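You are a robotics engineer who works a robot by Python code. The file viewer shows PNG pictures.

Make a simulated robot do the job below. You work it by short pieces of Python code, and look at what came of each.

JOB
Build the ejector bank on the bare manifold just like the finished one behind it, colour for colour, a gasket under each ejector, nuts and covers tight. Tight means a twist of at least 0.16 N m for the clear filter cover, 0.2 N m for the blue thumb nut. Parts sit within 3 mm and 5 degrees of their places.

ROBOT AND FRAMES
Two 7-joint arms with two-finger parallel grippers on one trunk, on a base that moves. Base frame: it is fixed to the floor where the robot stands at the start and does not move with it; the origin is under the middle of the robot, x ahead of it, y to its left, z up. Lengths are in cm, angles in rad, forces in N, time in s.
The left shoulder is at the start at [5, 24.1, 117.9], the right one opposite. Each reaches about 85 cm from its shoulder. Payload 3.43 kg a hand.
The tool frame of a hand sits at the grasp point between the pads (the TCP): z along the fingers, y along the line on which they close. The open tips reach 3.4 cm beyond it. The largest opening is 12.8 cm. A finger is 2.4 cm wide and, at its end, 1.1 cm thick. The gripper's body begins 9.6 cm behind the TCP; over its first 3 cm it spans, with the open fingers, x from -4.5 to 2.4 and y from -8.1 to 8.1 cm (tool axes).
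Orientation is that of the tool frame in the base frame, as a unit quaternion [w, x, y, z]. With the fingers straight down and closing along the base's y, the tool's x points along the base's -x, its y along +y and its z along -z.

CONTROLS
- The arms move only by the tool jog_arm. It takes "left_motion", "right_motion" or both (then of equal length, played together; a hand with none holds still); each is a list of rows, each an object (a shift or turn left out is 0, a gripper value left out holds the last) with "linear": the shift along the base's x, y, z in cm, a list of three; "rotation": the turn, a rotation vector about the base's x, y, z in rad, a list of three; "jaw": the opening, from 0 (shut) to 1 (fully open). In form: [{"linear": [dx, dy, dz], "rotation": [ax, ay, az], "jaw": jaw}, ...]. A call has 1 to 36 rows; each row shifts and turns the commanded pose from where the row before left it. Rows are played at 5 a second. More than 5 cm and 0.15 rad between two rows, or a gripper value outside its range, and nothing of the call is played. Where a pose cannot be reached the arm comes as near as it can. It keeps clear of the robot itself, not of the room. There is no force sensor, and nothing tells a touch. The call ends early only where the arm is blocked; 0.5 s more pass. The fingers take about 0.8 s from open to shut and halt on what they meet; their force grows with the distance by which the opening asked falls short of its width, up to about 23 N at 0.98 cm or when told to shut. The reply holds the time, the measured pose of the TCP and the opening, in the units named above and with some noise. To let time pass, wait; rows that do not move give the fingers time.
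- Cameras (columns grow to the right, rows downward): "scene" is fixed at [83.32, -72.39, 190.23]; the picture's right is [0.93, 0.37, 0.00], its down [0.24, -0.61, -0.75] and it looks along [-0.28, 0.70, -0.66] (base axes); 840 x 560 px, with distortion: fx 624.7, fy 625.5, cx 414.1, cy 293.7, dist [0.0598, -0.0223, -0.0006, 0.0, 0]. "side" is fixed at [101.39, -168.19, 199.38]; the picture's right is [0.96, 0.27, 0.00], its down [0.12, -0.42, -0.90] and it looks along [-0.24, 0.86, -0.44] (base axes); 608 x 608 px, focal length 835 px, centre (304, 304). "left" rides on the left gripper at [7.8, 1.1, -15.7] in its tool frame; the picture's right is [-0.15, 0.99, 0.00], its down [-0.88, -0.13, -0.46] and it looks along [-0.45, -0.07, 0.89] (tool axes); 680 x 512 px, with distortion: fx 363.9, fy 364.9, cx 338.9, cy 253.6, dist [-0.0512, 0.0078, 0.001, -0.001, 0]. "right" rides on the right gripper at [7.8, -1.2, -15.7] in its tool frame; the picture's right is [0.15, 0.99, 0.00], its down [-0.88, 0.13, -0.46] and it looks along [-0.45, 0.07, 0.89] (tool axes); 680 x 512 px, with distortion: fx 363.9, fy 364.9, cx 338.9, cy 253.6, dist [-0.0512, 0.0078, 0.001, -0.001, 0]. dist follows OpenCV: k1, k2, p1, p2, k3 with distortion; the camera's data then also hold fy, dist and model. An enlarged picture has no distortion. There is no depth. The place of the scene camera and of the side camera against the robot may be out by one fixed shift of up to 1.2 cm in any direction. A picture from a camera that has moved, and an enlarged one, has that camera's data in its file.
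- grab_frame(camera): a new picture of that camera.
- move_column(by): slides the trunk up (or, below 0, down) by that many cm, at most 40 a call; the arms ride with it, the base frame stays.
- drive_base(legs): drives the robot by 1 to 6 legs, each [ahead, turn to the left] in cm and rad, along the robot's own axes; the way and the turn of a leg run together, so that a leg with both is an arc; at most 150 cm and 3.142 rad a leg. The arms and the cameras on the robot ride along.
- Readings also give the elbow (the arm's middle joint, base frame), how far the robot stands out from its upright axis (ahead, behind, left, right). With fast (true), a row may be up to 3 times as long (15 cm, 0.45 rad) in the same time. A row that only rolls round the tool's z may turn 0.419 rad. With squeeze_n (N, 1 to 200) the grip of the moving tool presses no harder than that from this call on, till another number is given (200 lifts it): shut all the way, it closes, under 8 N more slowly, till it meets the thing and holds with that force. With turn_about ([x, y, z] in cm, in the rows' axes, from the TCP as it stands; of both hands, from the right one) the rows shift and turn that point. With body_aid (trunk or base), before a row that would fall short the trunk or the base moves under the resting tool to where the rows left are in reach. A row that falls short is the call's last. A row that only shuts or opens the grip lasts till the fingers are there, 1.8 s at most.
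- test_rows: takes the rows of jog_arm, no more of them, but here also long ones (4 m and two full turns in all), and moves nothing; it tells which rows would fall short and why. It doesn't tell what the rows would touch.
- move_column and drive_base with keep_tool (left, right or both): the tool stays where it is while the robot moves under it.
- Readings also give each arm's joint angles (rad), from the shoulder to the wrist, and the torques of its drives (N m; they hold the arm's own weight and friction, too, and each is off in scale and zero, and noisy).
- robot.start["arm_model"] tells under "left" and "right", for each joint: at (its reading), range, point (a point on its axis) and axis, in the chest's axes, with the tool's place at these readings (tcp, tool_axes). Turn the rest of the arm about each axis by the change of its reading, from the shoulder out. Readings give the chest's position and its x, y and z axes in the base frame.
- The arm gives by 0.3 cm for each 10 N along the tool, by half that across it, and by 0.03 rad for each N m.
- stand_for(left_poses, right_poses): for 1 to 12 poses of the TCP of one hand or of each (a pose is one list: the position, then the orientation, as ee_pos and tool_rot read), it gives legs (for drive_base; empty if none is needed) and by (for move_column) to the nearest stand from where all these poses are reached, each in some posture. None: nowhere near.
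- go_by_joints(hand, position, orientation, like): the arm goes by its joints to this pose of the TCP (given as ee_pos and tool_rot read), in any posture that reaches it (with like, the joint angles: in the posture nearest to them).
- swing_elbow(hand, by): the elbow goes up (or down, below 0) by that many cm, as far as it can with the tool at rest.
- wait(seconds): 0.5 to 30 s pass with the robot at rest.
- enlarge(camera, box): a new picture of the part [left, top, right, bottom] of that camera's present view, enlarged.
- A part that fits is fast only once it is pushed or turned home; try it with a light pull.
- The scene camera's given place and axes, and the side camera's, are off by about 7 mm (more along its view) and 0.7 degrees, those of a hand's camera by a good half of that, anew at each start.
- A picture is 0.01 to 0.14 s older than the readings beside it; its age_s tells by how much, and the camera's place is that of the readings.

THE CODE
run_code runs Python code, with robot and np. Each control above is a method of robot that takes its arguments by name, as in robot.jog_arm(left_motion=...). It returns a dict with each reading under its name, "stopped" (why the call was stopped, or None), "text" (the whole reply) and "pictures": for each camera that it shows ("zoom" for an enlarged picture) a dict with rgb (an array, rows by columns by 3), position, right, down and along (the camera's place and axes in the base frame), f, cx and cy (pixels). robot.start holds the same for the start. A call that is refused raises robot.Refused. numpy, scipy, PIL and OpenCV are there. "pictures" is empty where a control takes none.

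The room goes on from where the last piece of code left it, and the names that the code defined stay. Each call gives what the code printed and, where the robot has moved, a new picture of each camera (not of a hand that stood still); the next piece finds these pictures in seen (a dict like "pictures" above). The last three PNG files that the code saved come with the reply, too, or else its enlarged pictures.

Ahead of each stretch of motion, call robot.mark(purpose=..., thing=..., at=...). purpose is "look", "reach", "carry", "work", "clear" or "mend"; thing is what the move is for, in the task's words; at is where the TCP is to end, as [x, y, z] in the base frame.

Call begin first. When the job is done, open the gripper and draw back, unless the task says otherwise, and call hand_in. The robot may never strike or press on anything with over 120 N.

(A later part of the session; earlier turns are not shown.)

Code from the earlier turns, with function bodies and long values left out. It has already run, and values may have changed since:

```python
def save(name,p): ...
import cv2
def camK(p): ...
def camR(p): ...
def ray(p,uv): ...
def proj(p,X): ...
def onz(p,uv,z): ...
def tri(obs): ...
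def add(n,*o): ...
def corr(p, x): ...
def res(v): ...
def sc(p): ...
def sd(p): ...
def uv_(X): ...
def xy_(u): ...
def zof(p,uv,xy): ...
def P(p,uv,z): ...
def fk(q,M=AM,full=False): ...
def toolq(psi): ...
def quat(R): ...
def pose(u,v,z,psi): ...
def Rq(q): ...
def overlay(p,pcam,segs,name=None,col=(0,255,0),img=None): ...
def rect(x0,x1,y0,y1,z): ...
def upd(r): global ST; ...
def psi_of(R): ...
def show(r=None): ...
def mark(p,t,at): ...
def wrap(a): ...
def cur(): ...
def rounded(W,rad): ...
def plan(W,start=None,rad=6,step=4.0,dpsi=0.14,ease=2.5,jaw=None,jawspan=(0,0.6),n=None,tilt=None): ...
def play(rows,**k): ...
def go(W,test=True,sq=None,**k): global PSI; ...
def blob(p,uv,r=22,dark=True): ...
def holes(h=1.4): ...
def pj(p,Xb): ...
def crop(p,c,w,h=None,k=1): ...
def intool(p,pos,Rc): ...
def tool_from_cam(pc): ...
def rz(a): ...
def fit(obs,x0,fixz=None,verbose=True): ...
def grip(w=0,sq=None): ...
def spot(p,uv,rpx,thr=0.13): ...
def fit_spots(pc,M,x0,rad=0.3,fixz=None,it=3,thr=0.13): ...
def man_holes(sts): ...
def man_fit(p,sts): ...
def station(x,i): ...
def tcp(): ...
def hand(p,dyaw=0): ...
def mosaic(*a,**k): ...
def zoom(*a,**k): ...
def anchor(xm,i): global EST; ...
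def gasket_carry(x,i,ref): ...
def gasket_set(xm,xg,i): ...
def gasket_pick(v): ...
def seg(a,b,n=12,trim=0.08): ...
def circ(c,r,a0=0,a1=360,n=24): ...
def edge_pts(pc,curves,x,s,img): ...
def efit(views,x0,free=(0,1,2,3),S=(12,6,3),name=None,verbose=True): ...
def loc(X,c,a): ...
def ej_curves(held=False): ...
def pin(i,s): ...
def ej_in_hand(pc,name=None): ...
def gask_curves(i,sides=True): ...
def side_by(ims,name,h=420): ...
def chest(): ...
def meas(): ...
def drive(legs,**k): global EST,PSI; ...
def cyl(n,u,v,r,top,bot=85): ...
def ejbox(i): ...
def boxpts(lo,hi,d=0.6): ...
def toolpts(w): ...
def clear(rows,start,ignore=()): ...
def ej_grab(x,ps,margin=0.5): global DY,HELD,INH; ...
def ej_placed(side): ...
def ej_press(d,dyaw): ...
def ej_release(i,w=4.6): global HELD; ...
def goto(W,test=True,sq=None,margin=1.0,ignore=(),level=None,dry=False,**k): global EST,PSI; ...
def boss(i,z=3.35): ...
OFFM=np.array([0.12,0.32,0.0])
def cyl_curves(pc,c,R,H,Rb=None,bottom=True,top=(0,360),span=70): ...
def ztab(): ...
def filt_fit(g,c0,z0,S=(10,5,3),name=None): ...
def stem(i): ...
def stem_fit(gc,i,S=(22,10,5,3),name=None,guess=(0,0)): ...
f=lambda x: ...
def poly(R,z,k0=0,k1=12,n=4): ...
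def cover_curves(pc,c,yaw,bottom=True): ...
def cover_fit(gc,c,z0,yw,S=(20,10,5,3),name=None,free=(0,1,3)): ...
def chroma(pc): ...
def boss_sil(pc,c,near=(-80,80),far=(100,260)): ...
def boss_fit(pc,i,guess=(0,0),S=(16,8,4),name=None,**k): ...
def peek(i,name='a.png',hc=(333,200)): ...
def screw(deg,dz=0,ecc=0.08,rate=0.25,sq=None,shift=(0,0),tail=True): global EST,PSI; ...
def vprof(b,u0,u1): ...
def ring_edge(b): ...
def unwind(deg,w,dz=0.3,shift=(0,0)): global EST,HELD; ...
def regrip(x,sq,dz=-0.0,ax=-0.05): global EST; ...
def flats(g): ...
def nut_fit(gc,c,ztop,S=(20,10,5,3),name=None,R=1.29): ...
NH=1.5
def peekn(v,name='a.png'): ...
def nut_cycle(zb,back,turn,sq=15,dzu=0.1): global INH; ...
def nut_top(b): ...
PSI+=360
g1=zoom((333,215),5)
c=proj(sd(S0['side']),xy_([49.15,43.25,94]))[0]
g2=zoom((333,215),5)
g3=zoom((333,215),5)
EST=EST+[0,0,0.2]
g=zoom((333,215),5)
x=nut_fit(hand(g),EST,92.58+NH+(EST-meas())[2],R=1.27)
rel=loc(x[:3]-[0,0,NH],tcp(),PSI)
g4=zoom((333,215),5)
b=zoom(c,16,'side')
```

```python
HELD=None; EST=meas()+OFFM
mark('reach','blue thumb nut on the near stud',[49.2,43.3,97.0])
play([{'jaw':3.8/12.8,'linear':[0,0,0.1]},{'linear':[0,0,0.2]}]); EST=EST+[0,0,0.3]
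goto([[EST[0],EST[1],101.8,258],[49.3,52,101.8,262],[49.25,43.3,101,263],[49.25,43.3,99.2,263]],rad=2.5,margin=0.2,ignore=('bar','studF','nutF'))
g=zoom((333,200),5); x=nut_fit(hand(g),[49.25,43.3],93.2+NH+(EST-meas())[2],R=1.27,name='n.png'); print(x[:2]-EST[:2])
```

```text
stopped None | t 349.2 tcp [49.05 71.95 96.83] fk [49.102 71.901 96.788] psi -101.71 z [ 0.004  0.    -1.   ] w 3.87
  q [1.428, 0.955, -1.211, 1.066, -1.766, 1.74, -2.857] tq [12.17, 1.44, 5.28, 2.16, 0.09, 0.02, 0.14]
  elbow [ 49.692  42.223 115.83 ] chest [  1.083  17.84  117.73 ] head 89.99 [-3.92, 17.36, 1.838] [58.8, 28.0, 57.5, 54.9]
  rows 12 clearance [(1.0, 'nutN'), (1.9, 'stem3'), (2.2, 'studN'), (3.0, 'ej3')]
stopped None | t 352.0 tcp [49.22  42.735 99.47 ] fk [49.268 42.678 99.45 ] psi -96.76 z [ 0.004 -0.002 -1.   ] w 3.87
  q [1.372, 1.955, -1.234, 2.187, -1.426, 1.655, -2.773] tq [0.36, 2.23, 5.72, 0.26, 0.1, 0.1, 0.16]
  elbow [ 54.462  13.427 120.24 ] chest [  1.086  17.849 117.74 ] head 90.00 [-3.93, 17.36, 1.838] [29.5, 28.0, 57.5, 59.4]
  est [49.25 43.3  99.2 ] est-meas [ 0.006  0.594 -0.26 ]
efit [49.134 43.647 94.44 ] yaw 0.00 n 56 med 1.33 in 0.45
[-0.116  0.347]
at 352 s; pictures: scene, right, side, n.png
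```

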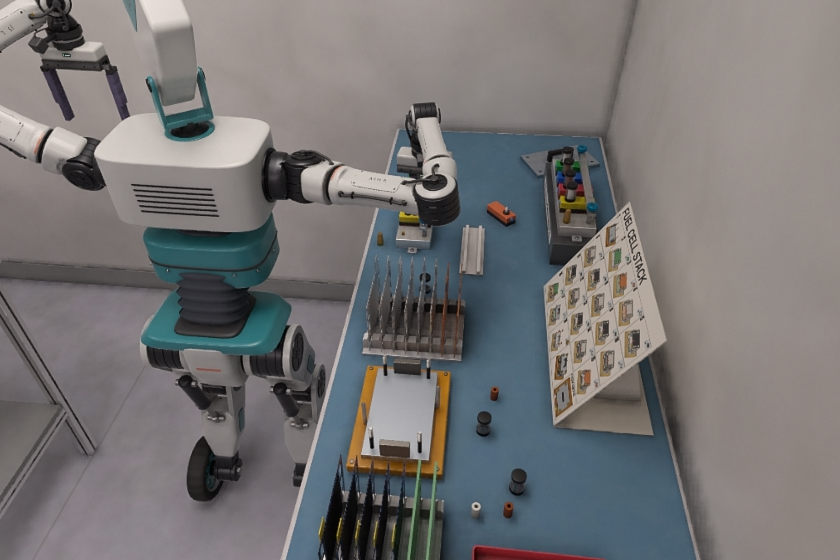

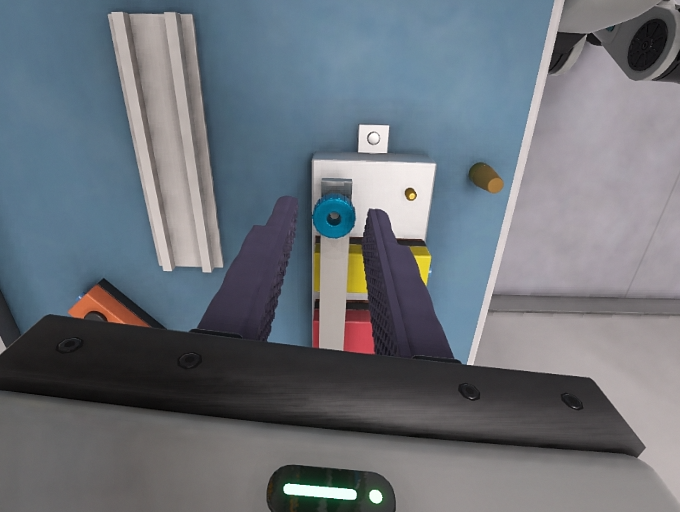

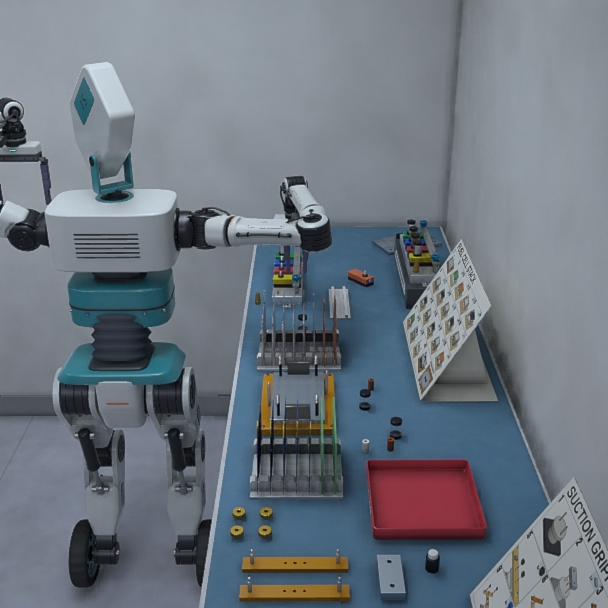

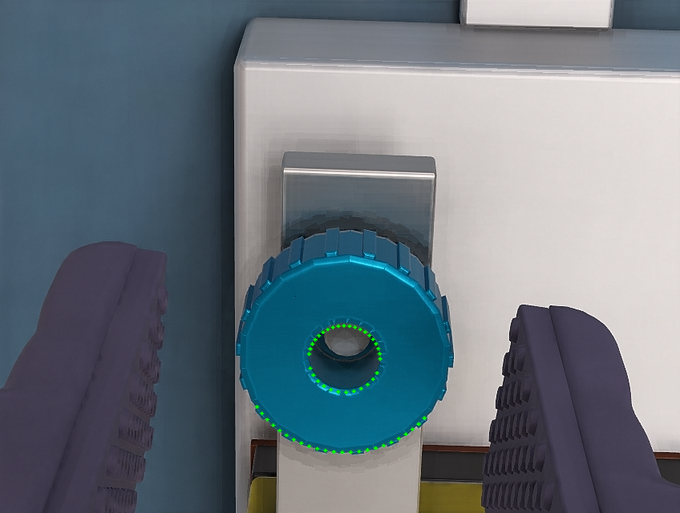

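```python
t=np.array([x[0],x[1]-0.04,97.0+(EST-meas())[2]])
goto([[t[0],t[1],98.2,263],[*t,263]],rad=0.5,margin=-5,jaw=3.5)
grip(0,15)
mark('work','blue thumb nut on the near stud',[49.15,43.5,96.2])
g0=zoom((333,215),5)
play([{'linear':[0,0,-0.15]}]); EST=EST-[0,0,0.15]
r=screw(322,dz=-0.1,ecc=0.03,rate=0.3)
g,b=peekn(43.25); tops=[nut_top(b)]; print(tops); side_by([g0,g,b],'a.png',480)
```

```text
rows 3 clearance [(0.2, 'nutN'), (0.9, 'studN'), (1.0, 'bar'), (2.5, 'ej0')]
stopped None | t 353.2 tcp [49.051 43.143 97.04 ] fk [49.119 43.202 96.906] psi -96.76 z [ 0.004 -0.002 -1.   ] w 3.45
  q [1.335, 1.944, -1.297, 2.192, -1.475, 1.567, -2.763] tq [1.02, 3.47, 5.84, 0.77, 0.1, 0.05, 0.17]
  elbow [ 54.725  13.821 120.55 ] chest [  1.086  17.849 117.74 ] head 89.99 [-3.93, 17.36, 1.838] [30.0, 28.0, 57.5, 59.5]
  est [49.134 43.607 96.74 ] est-meas [ 0.05   0.435 -0.233]
stopped None | t 354.4 tcp [49.051 43.143 97.05 ] fk [49.158 43.158 96.917] psi -96.76 z [ 0.004 -0.002 -1.   ] w 2.43
  q [1.335, 1.946, -1.297, 2.192, -1.475, 1.567, -2.765] tq [0.77, 2.92, 5.82, 0.75, 0.08, 0.03, 0.17]
  elbow [ 54.725  13.821 120.55 ] chest [  1.076  17.852 117.74 ] head 89.99 [-3.93, 17.36, 1.838] [30.0, 28.0, 57.5, 59.5]
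stopped None | t 354.8 tcp [49.007 43.134 97.04 ] fk [49.011 43.032 96.834] psi -96.84 z [ 0.007  0.    -1.   ] w 2.43
  q [1.333, 1.946, -1.297, 2.196, -1.477, 1.566, -2.759] tq [-0.64, 2.0, 3.96, 1.33, 0.29, -0.28, 0.16]
  elbow [ 54.725  13.821 120.55 ] chest [  0.999  17.759 117.69 ] head 89.99 [-3.92, 17.36, 1.838] [30.0, 28.0, 57.5, 59.4]
stopped None | t 359.2 tcp [48.956 43.252 96.7  ] fk [49.098 43.11  96.732] psi -58.73 z [ 0.009 -0.004 -1.   ] w 2.34
  q [1.21, 1.958, -1.208, 2.197, -1.454, 1.52, 2.857] tq [0.1, 2.73, 5.32, 1.19, 0.58, -0.44, 0.24]
  elbow [ 54.42   13.997 121.88 ] chest [  1.16   17.819 117.6  ] head 89.99 [-3.93, 17.36, 1.838] [30.8, 28.0, 57.4, 59.5]
  PSI -59 lag 0.27 est-meas [ 0.088  0.422 -0.226] z 96.72 tq7 0.24
[array([268., 323., 379.])]
at 359 s; pictures: scene, right, side, a.png
```

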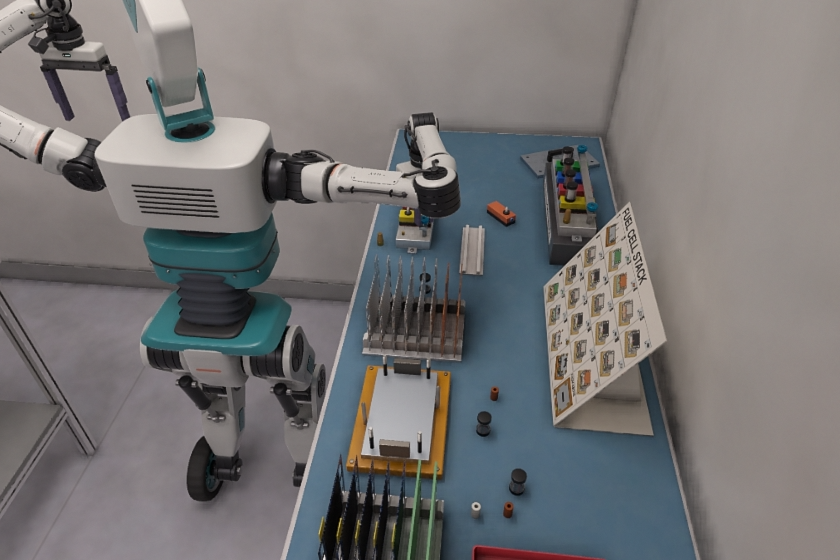

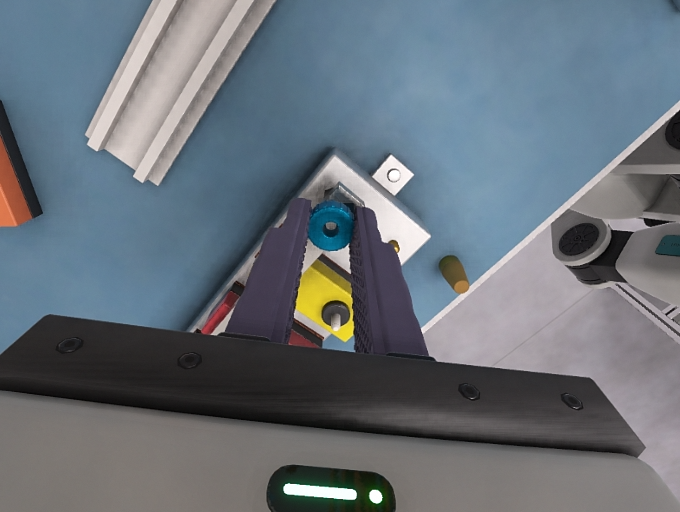

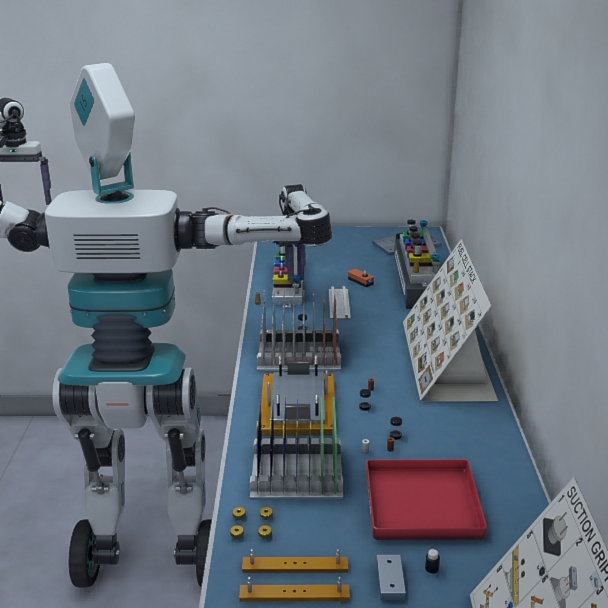

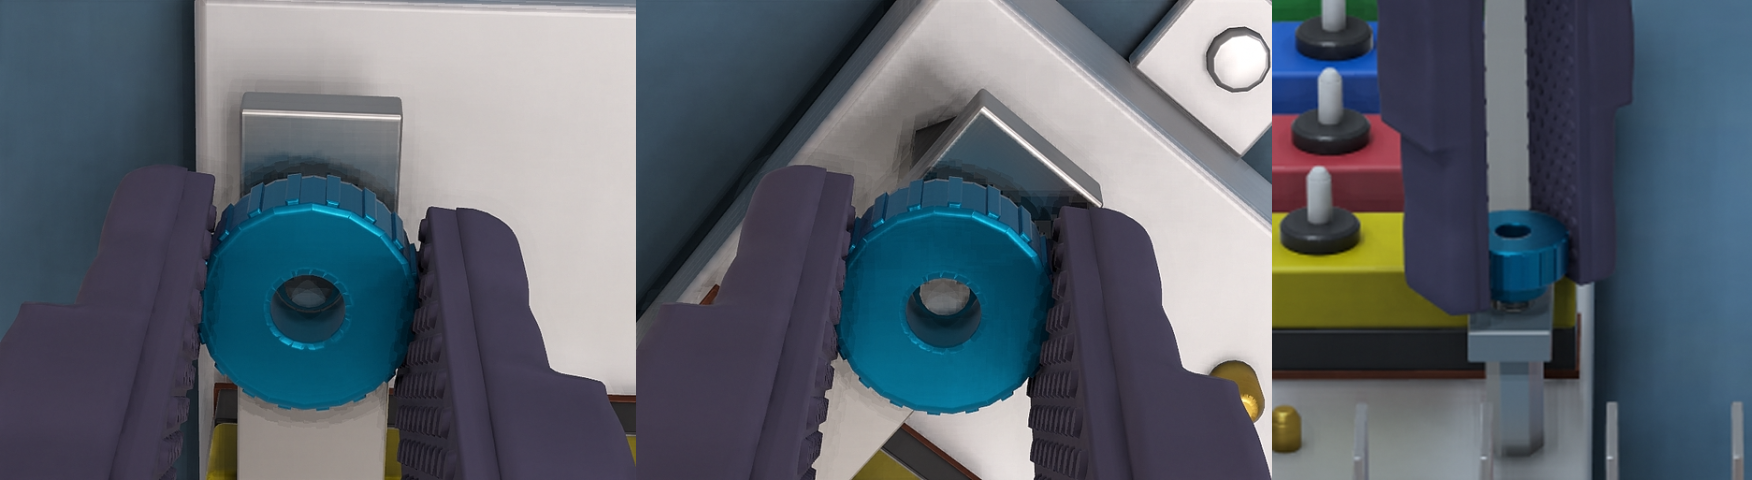

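```python
zb=93.09
for k in range(3):
    r=nut_cycle(zb,324,324,dzu=0.15); zb-=0.112
    g,b=peekn(43.25); tops.append(nut_top(b)); print(tops[-1])
    if r['right_joint torques'][6]>0.33: break
```

```text
stopped None | t 360.3 tcp [48.929 43.114 96.73 ] fk [48.981 43.14  96.611] psi -58.88 z [ 0.008  0.004 -1.   ] w 3.48
  q [1.21, 1.963, -1.213, 2.204, -1.457, 1.508, 2.859] tq [1.11, 4.8, 5.78, 0.71, 0.03, -0.02, 0.17]
  elbow [ 54.362  13.744 122.05 ] chest [  1.146  17.843 117.6  ] head 90.00 [-3.93, 17.36, 1.838] [30.7, 28.0, 57.4, 59.4]
stopped None | t 364.0 tcp [49.005 43.166 96.7  ] fk [48.99  43.436 96.696] psi -94.64 z [ 0.007 -0.003 -1.   ] w 3.48
  q [1.368, 1.941, -1.34, 2.197, -1.492, 1.564, -2.796] tq [0.4, 2.26, 5.4, 0.95, -0.04, -0.07, 0.21]
  elbow [ 54.883  13.944 120.39 ] chest [  1.062  18.105 118.07 ] head 90.00 [-3.92, 17.36, 1.838] [29.9, 28.0, 57.6, 59.5]
  PSI 265 lag 0.36 est-meas [ 0.166  0.313 -0.058] z 96.7 tq7 0.21
efit [49.313 43.524 94.532] yaw 0.00 n 56 med 1.87 in 0.36
  nut rel [ 0.077  0.157 -3.608]
stopped None | t 365.0 tcp [49.045 43.083 96.85 ] fk [49.089 43.346 96.875] psi -94.64 z [ 0.007 -0.003 -1.   ] w 2.45
  q [1.37, 1.944, -1.335, 2.197, -1.489, 1.571, -2.8] tq [0.3, 1.62, 5.41, 1.66, 0.54, -0.06, 0.21]
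  elbow [ 54.817  13.475 120.44 ] chest [  1.086  18.119 118.07 ] head 89.99 [-3.92, 17.36, 1.838] [29.9, 28.0, 57.6, 59.4]
stopped None | t 369.2 tcp [49.089 43.092 96.68 ] fk [49.191 42.882 96.721] psi -58.77 z [ 0.004  0.002 -1.   ] w 2.37
  q [1.22, 1.969, -1.225, 2.197, -1.454, 1.508, 2.845] tq [0.01, 4.35, 5.68, -0.03, -0.26, -0.24, 0.21]
  elbow [ 54.787  13.442 122.12 ] chest [  1.105  17.73  117.73 ] head 90.00 [-3.93, 17.36, 1.838] [30.5, 28.0, 57.6, 59.2]
  PSI -59 lag 0.23 est-meas [ 0.151  0.483 -0.03 ] z 96.7 tq7 0.21
[273. 327. 382.]
stopped None | t 370.1 tcp [49.146 43.076 96.87 ] fk [49.179 42.951 96.868] psi -58.88 z [ 0.004  0.002 -1.   ] w 3.47
  q [1.222, 1.969, -1.22, 2.197, -1.45, 1.511, 2.847] tq [0.95, 3.91, 5.49, 0.62, 0.04, 0.01, 0.15]
  elbow [ 54.623  13.486 122.09 ] chest [  1.152  17.749 117.73 ] head 89.99 [-3.92, 17.36, 1.838] [30.5, 28.0, 57.5, 59.3]
stopped None | t 373.8 tcp [49.141 43.399 96.86 ] fk [49.191 43.204 96.854] psi -94.73 z [ 0.004 -0.002 -1.   ] w 3.47
  q [1.388, 1.943, -1.349, 2.192, -1.491, 1.574, -2.803] tq [0.28, 2.52, 5.99, 0.91, 0.11, 0.08, 0.2]
  elbow [ 54.646  13.532 120.3  ] chest [  1.086  17.891 118.05 ] head 89.99 [-3.93, 17.36, 1.838] [29.9, 28.0, 57.6, 59.4]
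  PSI 265 lag 0.27 est-meas [ 0.173  0.18  -0.037] z 96.86 tq7 0.2
efit [49.314 43.368 94.441] yaw 0.00 n 56 med 1.93 in 0.41
  nut rel [ 0.115 -0.015 -3.879]
stopped None | t 375.1 tcp [49.058 43.017 96.81 ] fk [49.093 42.992 96.874] psi -94.89 z [ 0.001 -0.002 -1.   ] w 2.43
  q [1.388, 1.95, -1.349, 2.199, -1.489, 1.573, -2.8] tq [0.26, 2.17, 5.71, 0.65, 0.16, 0.02, 0.15]
  elbow [ 54.845  13.654 120.32 ] chest [  1.074  17.884 118.05 ] head 89.99 [-3.93, 17.36, 1.838] [29.7, 28.0, 57.6, 59.3]
stopped None | t 379.3 tcp [49.14  43.015 96.66 ] fk [49.058 43.054 96.673] psi -58.99 z [ 0.008  0.007 -1.   ] w 2.35
  q [1.23, 1.969, -1.243, 2.204, -1.466, 1.499, 2.855] tq [-0.97, 4.6, 4.27, 0.83, 0.24, 0.56, 0.2]
  elbow [ 54.522  13.151 122.06 ] chest [  1.058  17.898 118.02 ] head 89.99 [-3.92, 17.36, 1.838] [30.5, 28.0, 57.6, 59.3]
  PSI -59 lag 0.01 est-meas [ 0.193  0.279 -0.087] z 96.67 tq7 0.2
[278. 332. 382.]
stopped None | t 380.5 tcp [49.219 42.963 96.75 ] fk [49.104 42.995 96.761] psi -58.88 z [ 0.009 -0.002 -1.   ] w 3.47
  q [1.229, 1.969, -1.239, 2.203, -1.464, 1.504, 2.85] tq [0.91, 3.62, 5.74, 0.63, 0.11, 0.08, 0.16]
  elbow [ 54.522  13.151 122.06 ] chest [  1.074  17.884 118.02 ] head 89.99 [-3.93, 17.36, 1.838] [30.5, 28.0, 57.6, 59.3]
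stopped None | t 384.1 tcp [49.042 42.959 96.91 ] fk [49.223 42.892 96.885] psi -94.80 z [ 0.002 -0.003 -1.   ] w 3.47
  q [1.354, 1.951, -1.311, 2.196, -1.475, 1.573, -2.803] tq [0.14, 2.26, 5.82, 0.6, 0.07, 0.08, 0.11]
  elbow [ 54.754  13.472 120.31 ] chest [  1.179  17.772 117.69 ] head 89.99 [-3.93, 17.36, 1.838] [29.8, 28.0, 57.5, 59.4]
  PSI 265 lag 0.2 est-meas [ 0.207  0.399 -0.168] z 96.9 tq7 0.11
efit [49.382 43.434 94.198] yaw 0.00 n 56 med 1.46 in 0.39
  nut rel [-0.112  0.032 -4.032]
stopped None | t 385.2 tcp [49.132 43.1   96.53 ] fk [49.159 43.027 96.542] psi -94.80 z [ 0.002 -0.003 -1.   ] w 2.47
  q [1.349, 1.946, -1.319, 2.194, -1.48, 1.562, -2.801] tq [0.64, 3.07, 5.65, 0.9, 0.13, -0.08, 0.18]
  elbow [ 54.832  13.72  120.3  ] chest [  1.179  17.772 117.69 ] head 89.99 [-3.93, 17.36, 1.838] [29.9, 28.0, 57.5, 59.4]
stopped None | t 389.4 tcp [49.074 43.075 96.38 ] fk [49.013 43.1   96.419] psi -59.09 z [ 0.007 -0.    -1.   ] w 2.47
  q [1.215, 1.965, -1.22, 2.199, -1.457, 1.508, 2.857] tq [-0.19, 3.89, 5.09, 0.87, 0.23, 0.0, 0.23]
  elbow [ 54.781  13.837 121.7  ] chest [  1.006  17.861 117.45 ] head 89.99 [-3.92, 17.36, 1.838] [30.6, 28.0, 57.4, 59.3]
  PSI -59 lag -0.09 est-meas [ 0.316  0.292 -0.064] z 96.4 tq7 0.23
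[284. 336. 384.]
at 389 s; pictures: scene, right, side, a.png
```

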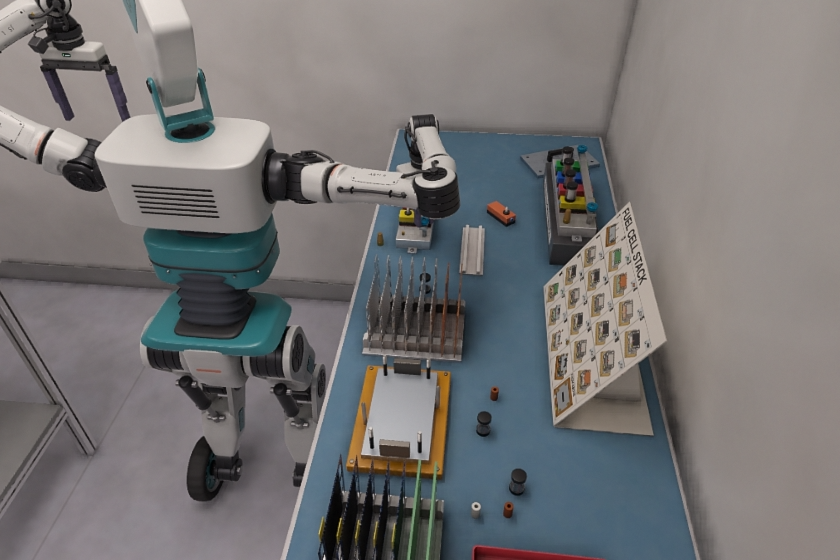

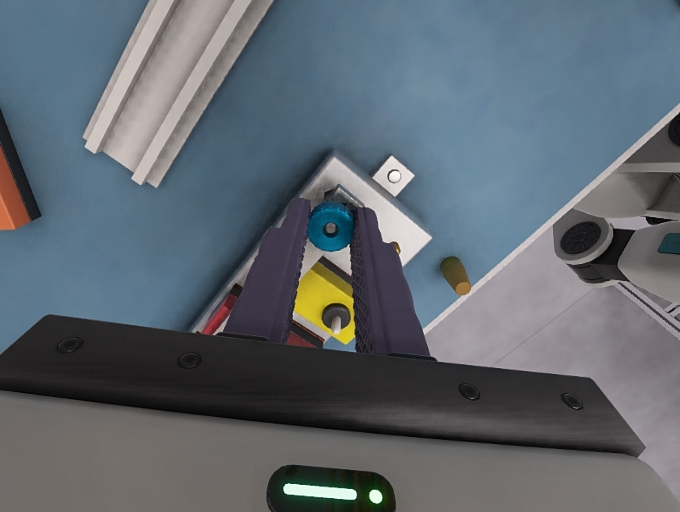

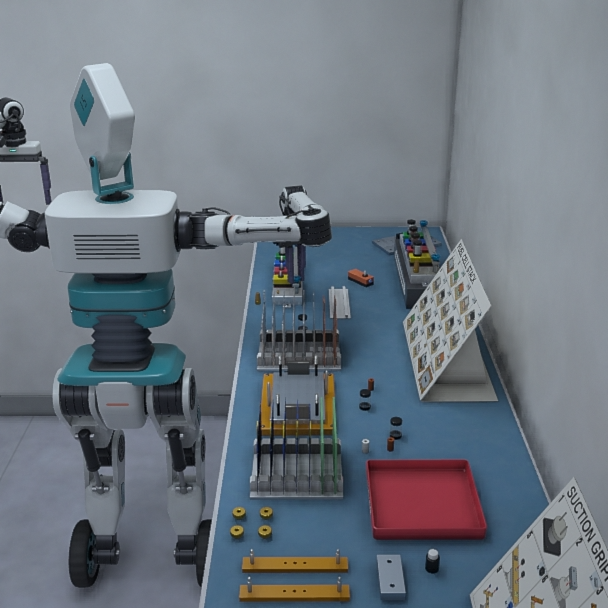

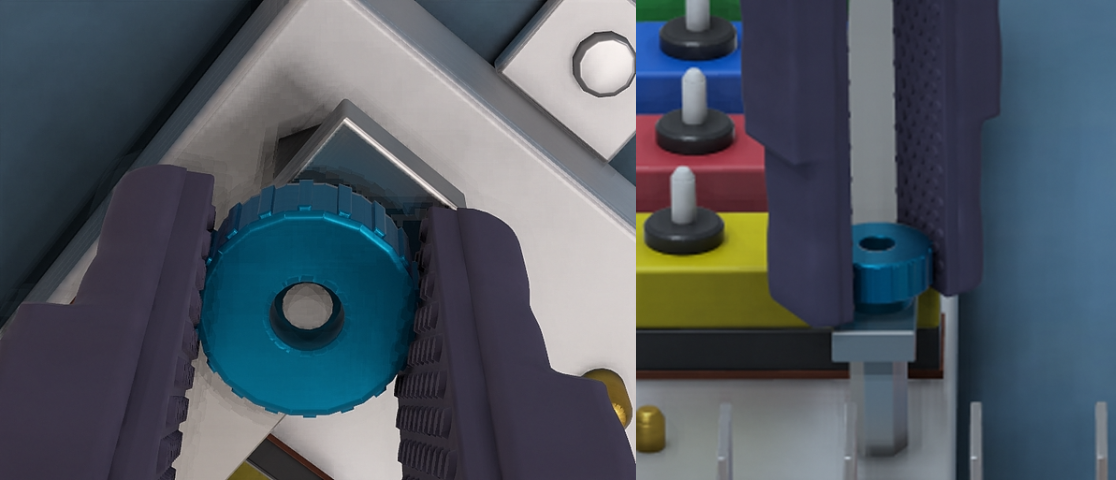

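```python
nut_cycle(zb,324,0,sq=20,dzu=0.15)
g0=zoom((333,215),5)
r=screw(200,dz=-0.06,ecc=0.03,rate=0.25)
g,b=peekn(43.25); print(nut_top(b)); side_by([g0,g,b],'a.png',480)
```

```text
stopped None | t 390.6 tcp [49.113 42.992 96.57 ] fk [48.944 43.067 96.528] psi -58.63 z [ 0.007 -0.    -1.   ] w 3.53
  q [1.216, 1.965, -1.216, 2.201, -1.454, 1.513, 2.85] tq [1.1, 4.61, 5.85, 0.8, 0.11, 0.05, 0.13]
  elbow [ 54.781  13.837 121.7  ] chest [  1.018  17.868 117.45 ] head 89.99 [-3.93, 17.36, 1.838] [30.6, 28.0, 57.4, 59.4]
stopped None | t 394.5 tcp [49.148 43.044 96.53 ] fk [49.108 42.993 96.463] psi -94.73 z [ 0.01 -0.   -1.  ] w 3.53
  q [1.347, 1.951, -1.311, 2.199, -1.482, 1.567, -2.801] tq [0.25, 2.38, 6.03, 0.78, 0.0, 0.12, 0.2]
  elbow [ 54.373  13.554 120.16 ] chest [  1.028  17.865 117.42 ] head 89.99 [-3.93, 17.36, 1.838] [29.8, 28.0, 57.4, 59.4]
  PSI 265 lag 0.27 est-meas [ 0.279  0.372 -0.011] z 96.5 tq7 0.2
efit [49.369 43.437 94.243] yaw 0.00 n 56 med 1.54 in 0.41
  nut rel [-0.043 -0.042 -3.743]
stopped None | t 395.9 tcp [49.05  42.988 96.5  ] fk [49.062 42.982 96.469] psi -94.89 z [ 0.006 -0.001 -1.   ] w 2.54
  q [1.347, 1.951, -1.311, 2.197, -1.478, 1.567, -2.801] tq [0.39, 2.72, 6.0, 1.05, 0.06, 0.04, 0.16]
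  elbow [ 54.651  13.551 120.14 ] chest [  1.015  17.858 117.42 ] head 90.00 [-3.93, 17.36, 1.838] [29.8, 28.0, 57.4, 59.4]
stopped None | t 399.9 tcp [49.052 42.956 96.48 ] fk [49.101 42.933 96.521] psi 65.31 z [-0.004  0.005 -1.   ] w 2.54
  q [1.269, 1.969, -1.264, 2.201, -1.461, 1.518, 0.677] tq [1.64, 3.51, 7.19, 0.92, 0.22, 0.13, 0.21]
  elbow [ 54.421  13.313 121.2  ] chest [  1.151  17.863 117.7  ] head 89.99 [-3.92, 17.36, 1.838] [34.7, 28.0, 57.4, 59.3]
  PSI 65 lag 0.31 est-meas [ 0.273  0.385 -0.018] z 96.5 tq7 0.21
[287. 340. 387.]
at 400 s; pictures: scene, right, side, a.png
```

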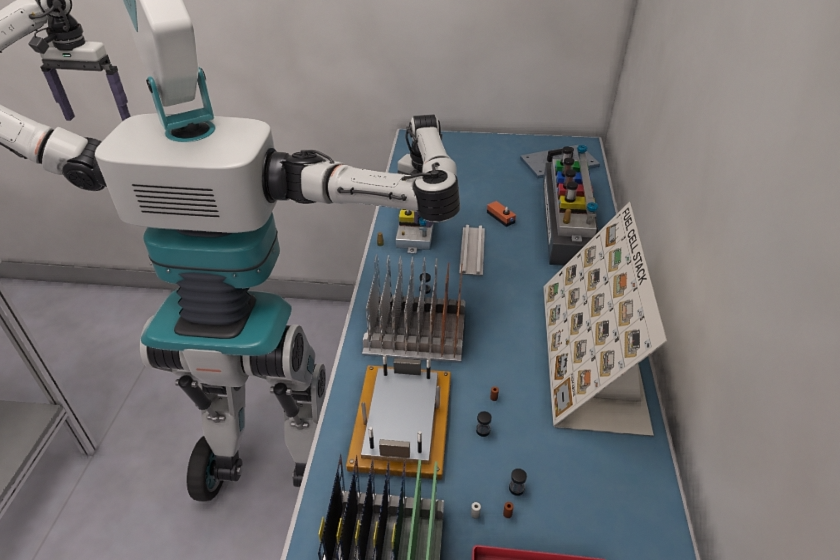

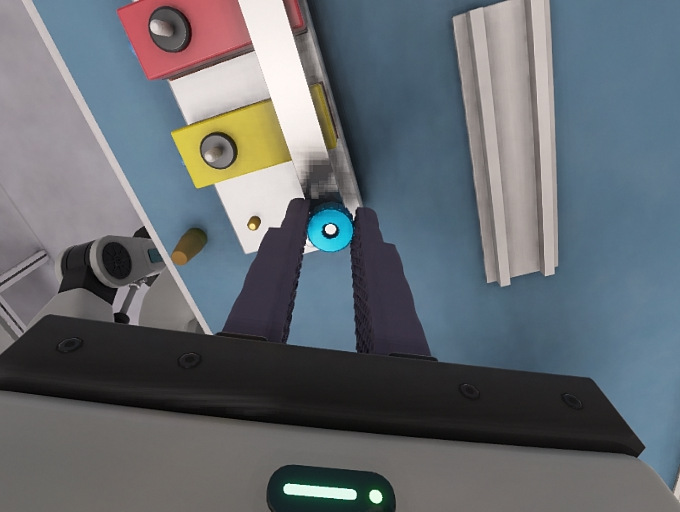

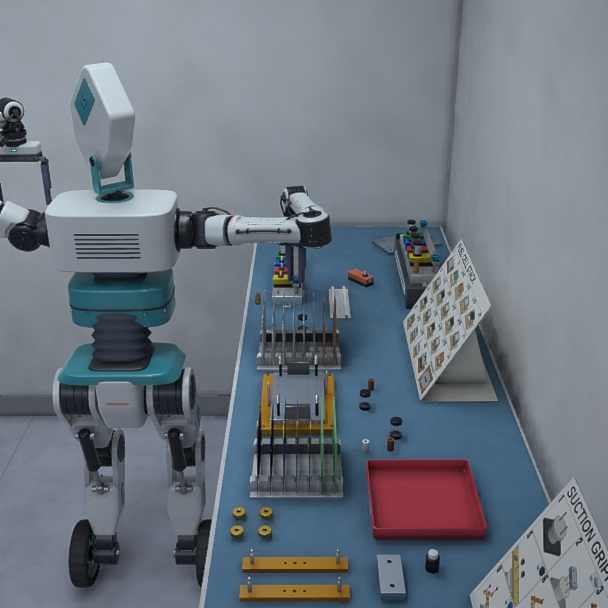

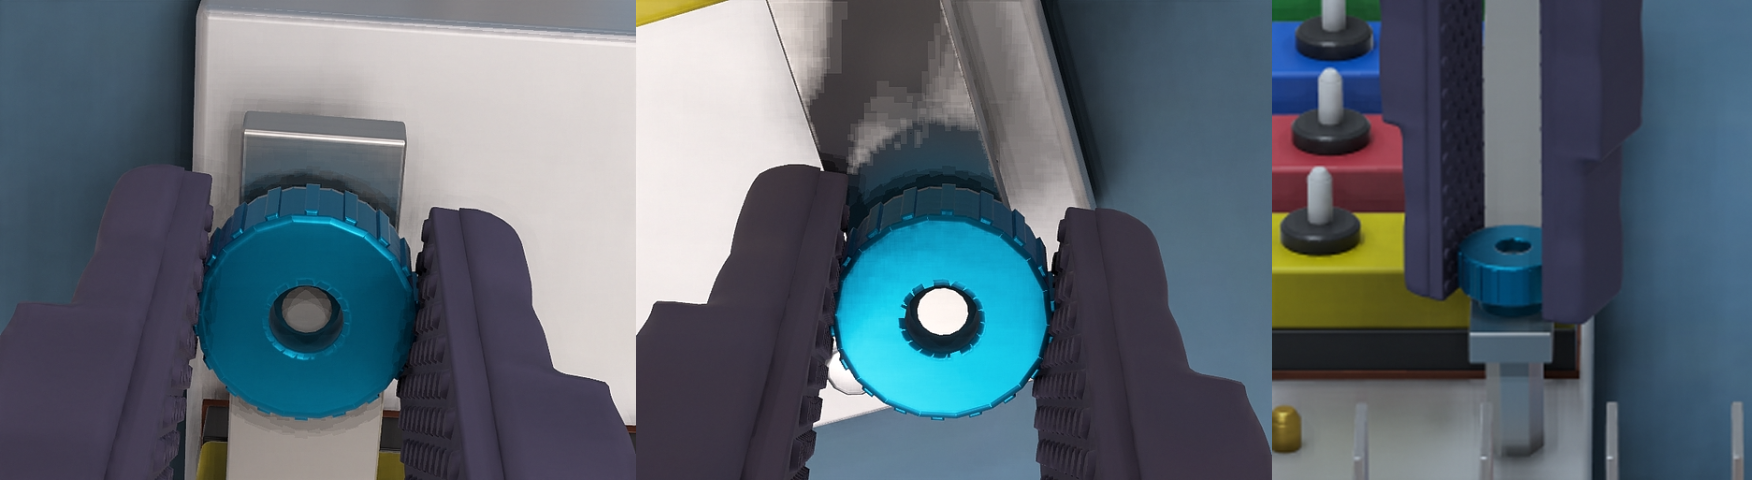

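```python
def bar_edge(b):
    im=np.asarray(b['rgb']).astype(float).mean(2); col=im[395:480,275:330].mean(1); d=np.diff(cv2.GaussianBlur(col[:,None],(0,0),1.2)[:,0]); k=int(np.argmin(d)); j=int(np.argmax(d[:k])); return 395+j,395+k
print(bar_edge(b))
r=screw(62,dz=-0.02,ecc=0.03,rate=0.2)
g1,b=peekn(43.25); print(nut_top(b),bar_edge(b)); side_by([g,g1,b],'a.png',480)
```

```text
(420, 424)
stopped None | t 401.7 tcp [49.055 43.121 96.6  ] fk [49.1   43.085 96.433] psi 3.22 z [ 0.006  0.001 -1.   ] w 2.33
  q [1.253, 1.963, -1.243, 2.199, -1.461, 1.527, 1.766] tq [0.9, 3.24, 6.25, 1.08, 0.68, -0.43, 0.32]
  elbow [ 54.648  13.272 121.52 ] chest [  1.075  17.925 117.38 ] head 90.00 [-3.92, 17.36, 1.838] [31.7, 28.0, 57.3, 59.4]
  PSI 3 lag 0.22 est-meas [ 0.255  0.253 -0.054] z 96.52 tq7 0.32
[305.7 332.  367.3] (420, 425)
at 402 s; pictures: scene, right, side, a.png
```

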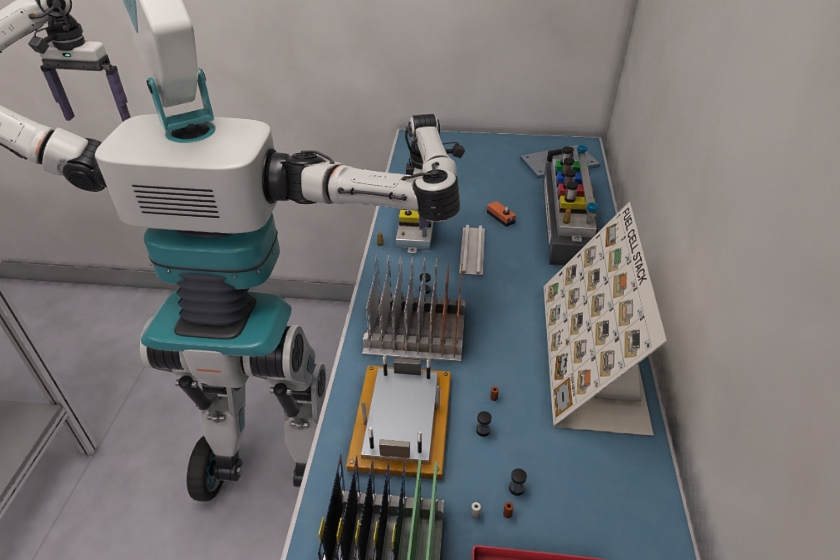

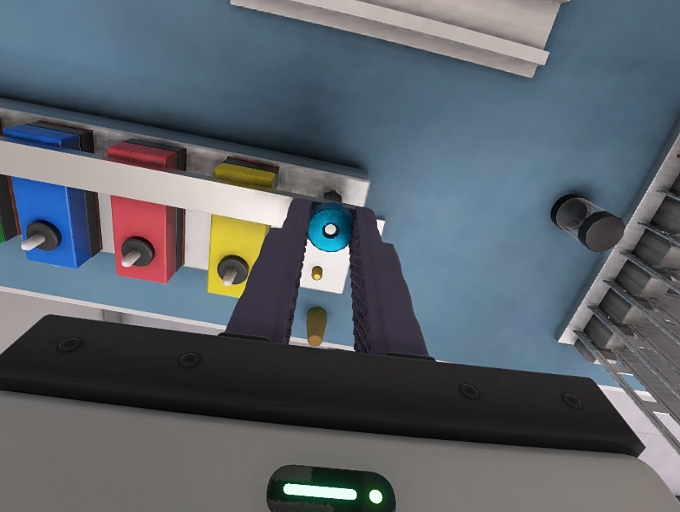

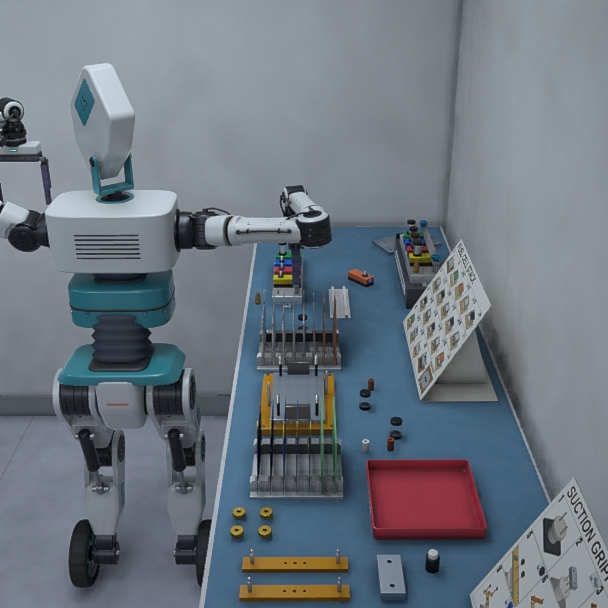

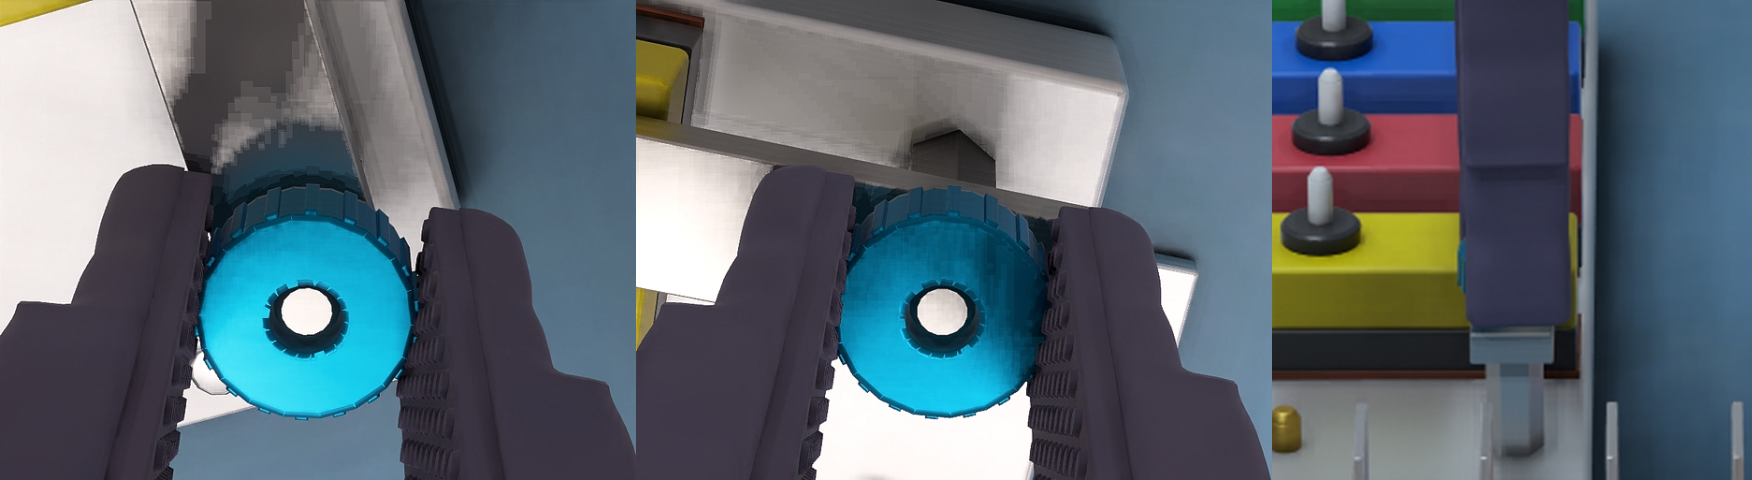

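```python
r=screw(24,dz=0,ecc=0.03,rate=0.12,sq=200)
g2,b=peekn(43.25); side_by([g1,g2,b],'a.png',480)
```

```text
stopped None | t 403.0 tcp [49.04  43.105 96.6  ] fk [49.024 43.058 96.454] psi -20.35 z [ 0.01  -0.001 -1.   ] w 2.32
  q [1.22, 1.965, -1.218, 2.203, -1.457, 1.517, 2.182] tq [1.65, 3.78, 7.69, 0.71, 0.68, -0.63, 0.37]
  elbow [ 54.481  13.38  121.92 ] chest [  1.092  17.91  117.39 ] head 89.99 [-3.92, 17.36, 1.838] [32.1, 28.0, 57.3, 59.4]
  PSI -21 lag 0.65 est-meas [ 0.302  0.287 -0.064] z 96.53 tq7 0.37
at 403 s; pictures: scene, right, side, a.png
```

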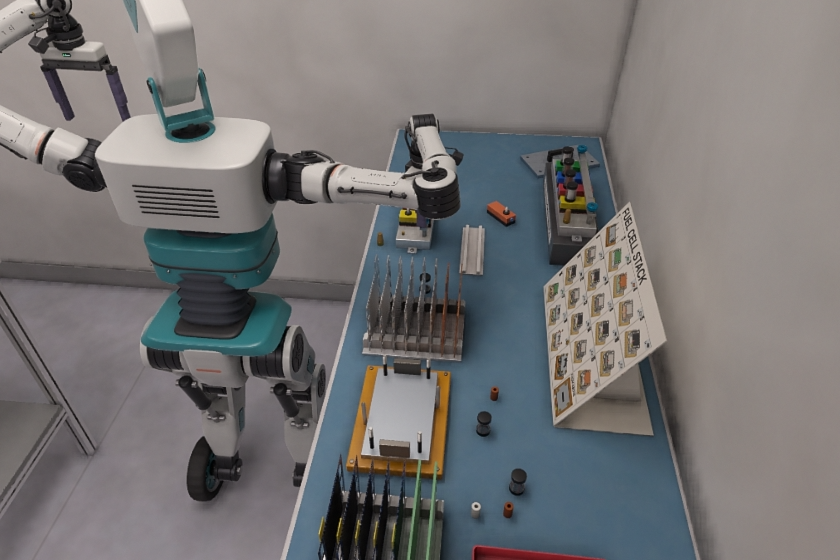

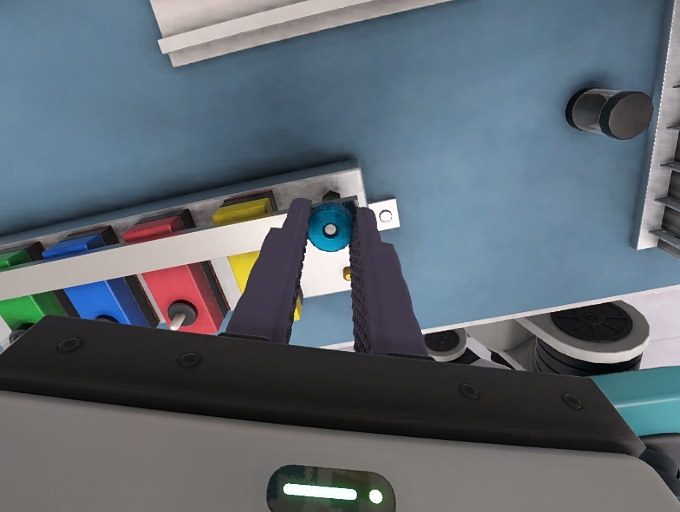

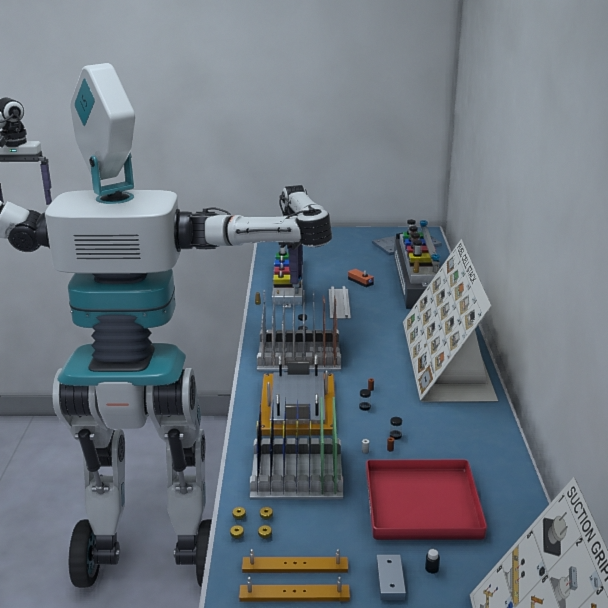

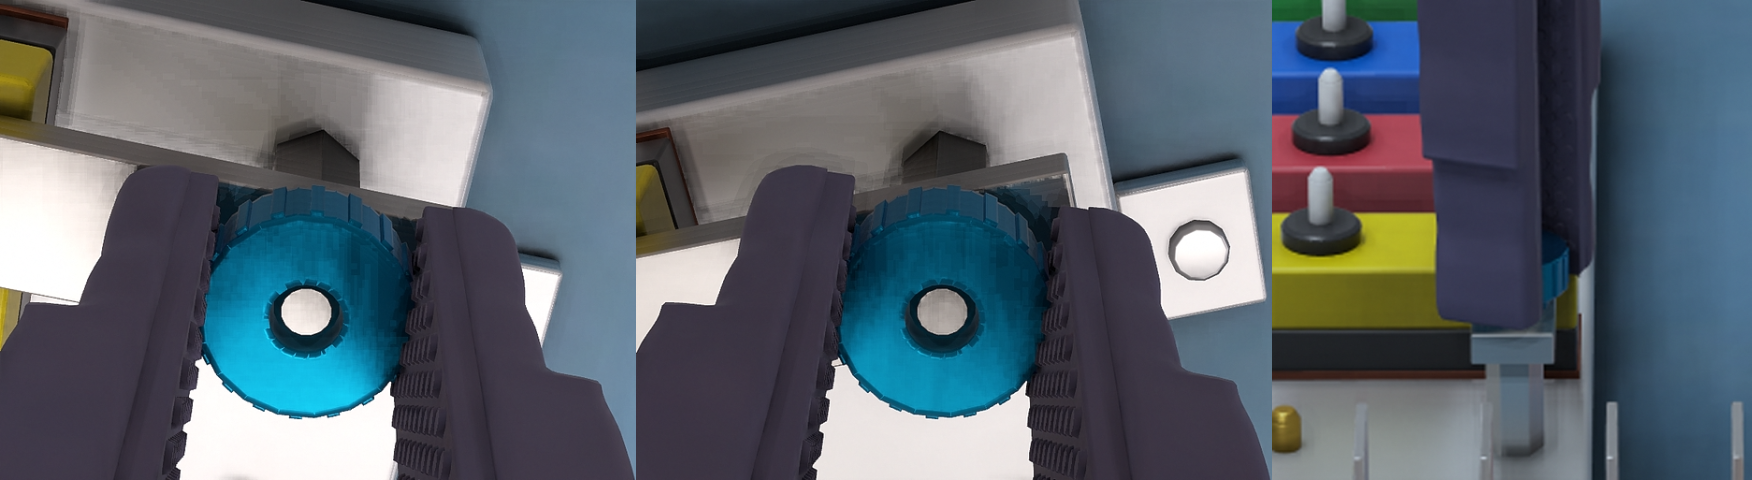

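```python
r=screw(36,dz=0,ecc=0.03,rate=0.14)
g3,b=peekn(43.25); side_by([g2,g3,b],'a.png',480)
```

```text
stopped None | t 404.5 tcp [49.009 43.103 96.58 ] fk [49.057 43.031 96.43 ] psi -56.27 z [ 0.009 -0.001 -1.   ] w 2.33
  q [1.204, 1.967, -1.208, 2.203, -1.456, 1.511, 2.812] tq [1.23, 2.91, 7.03, 0.71, 0.62, -0.61, 0.53]
  elbow [ 54.437  13.641 121.78 ] chest [  1.079  17.903 117.39 ] head 89.99 [-3.92, 17.36, 1.838] [30.8, 28.0, 57.4, 59.4]
  PSI -57 lag 0.73 est-meas [ 0.313  0.316 -0.042] z 96.5 tq7 0.53
at 405 s; pictures: scene, right, side, a.png
```

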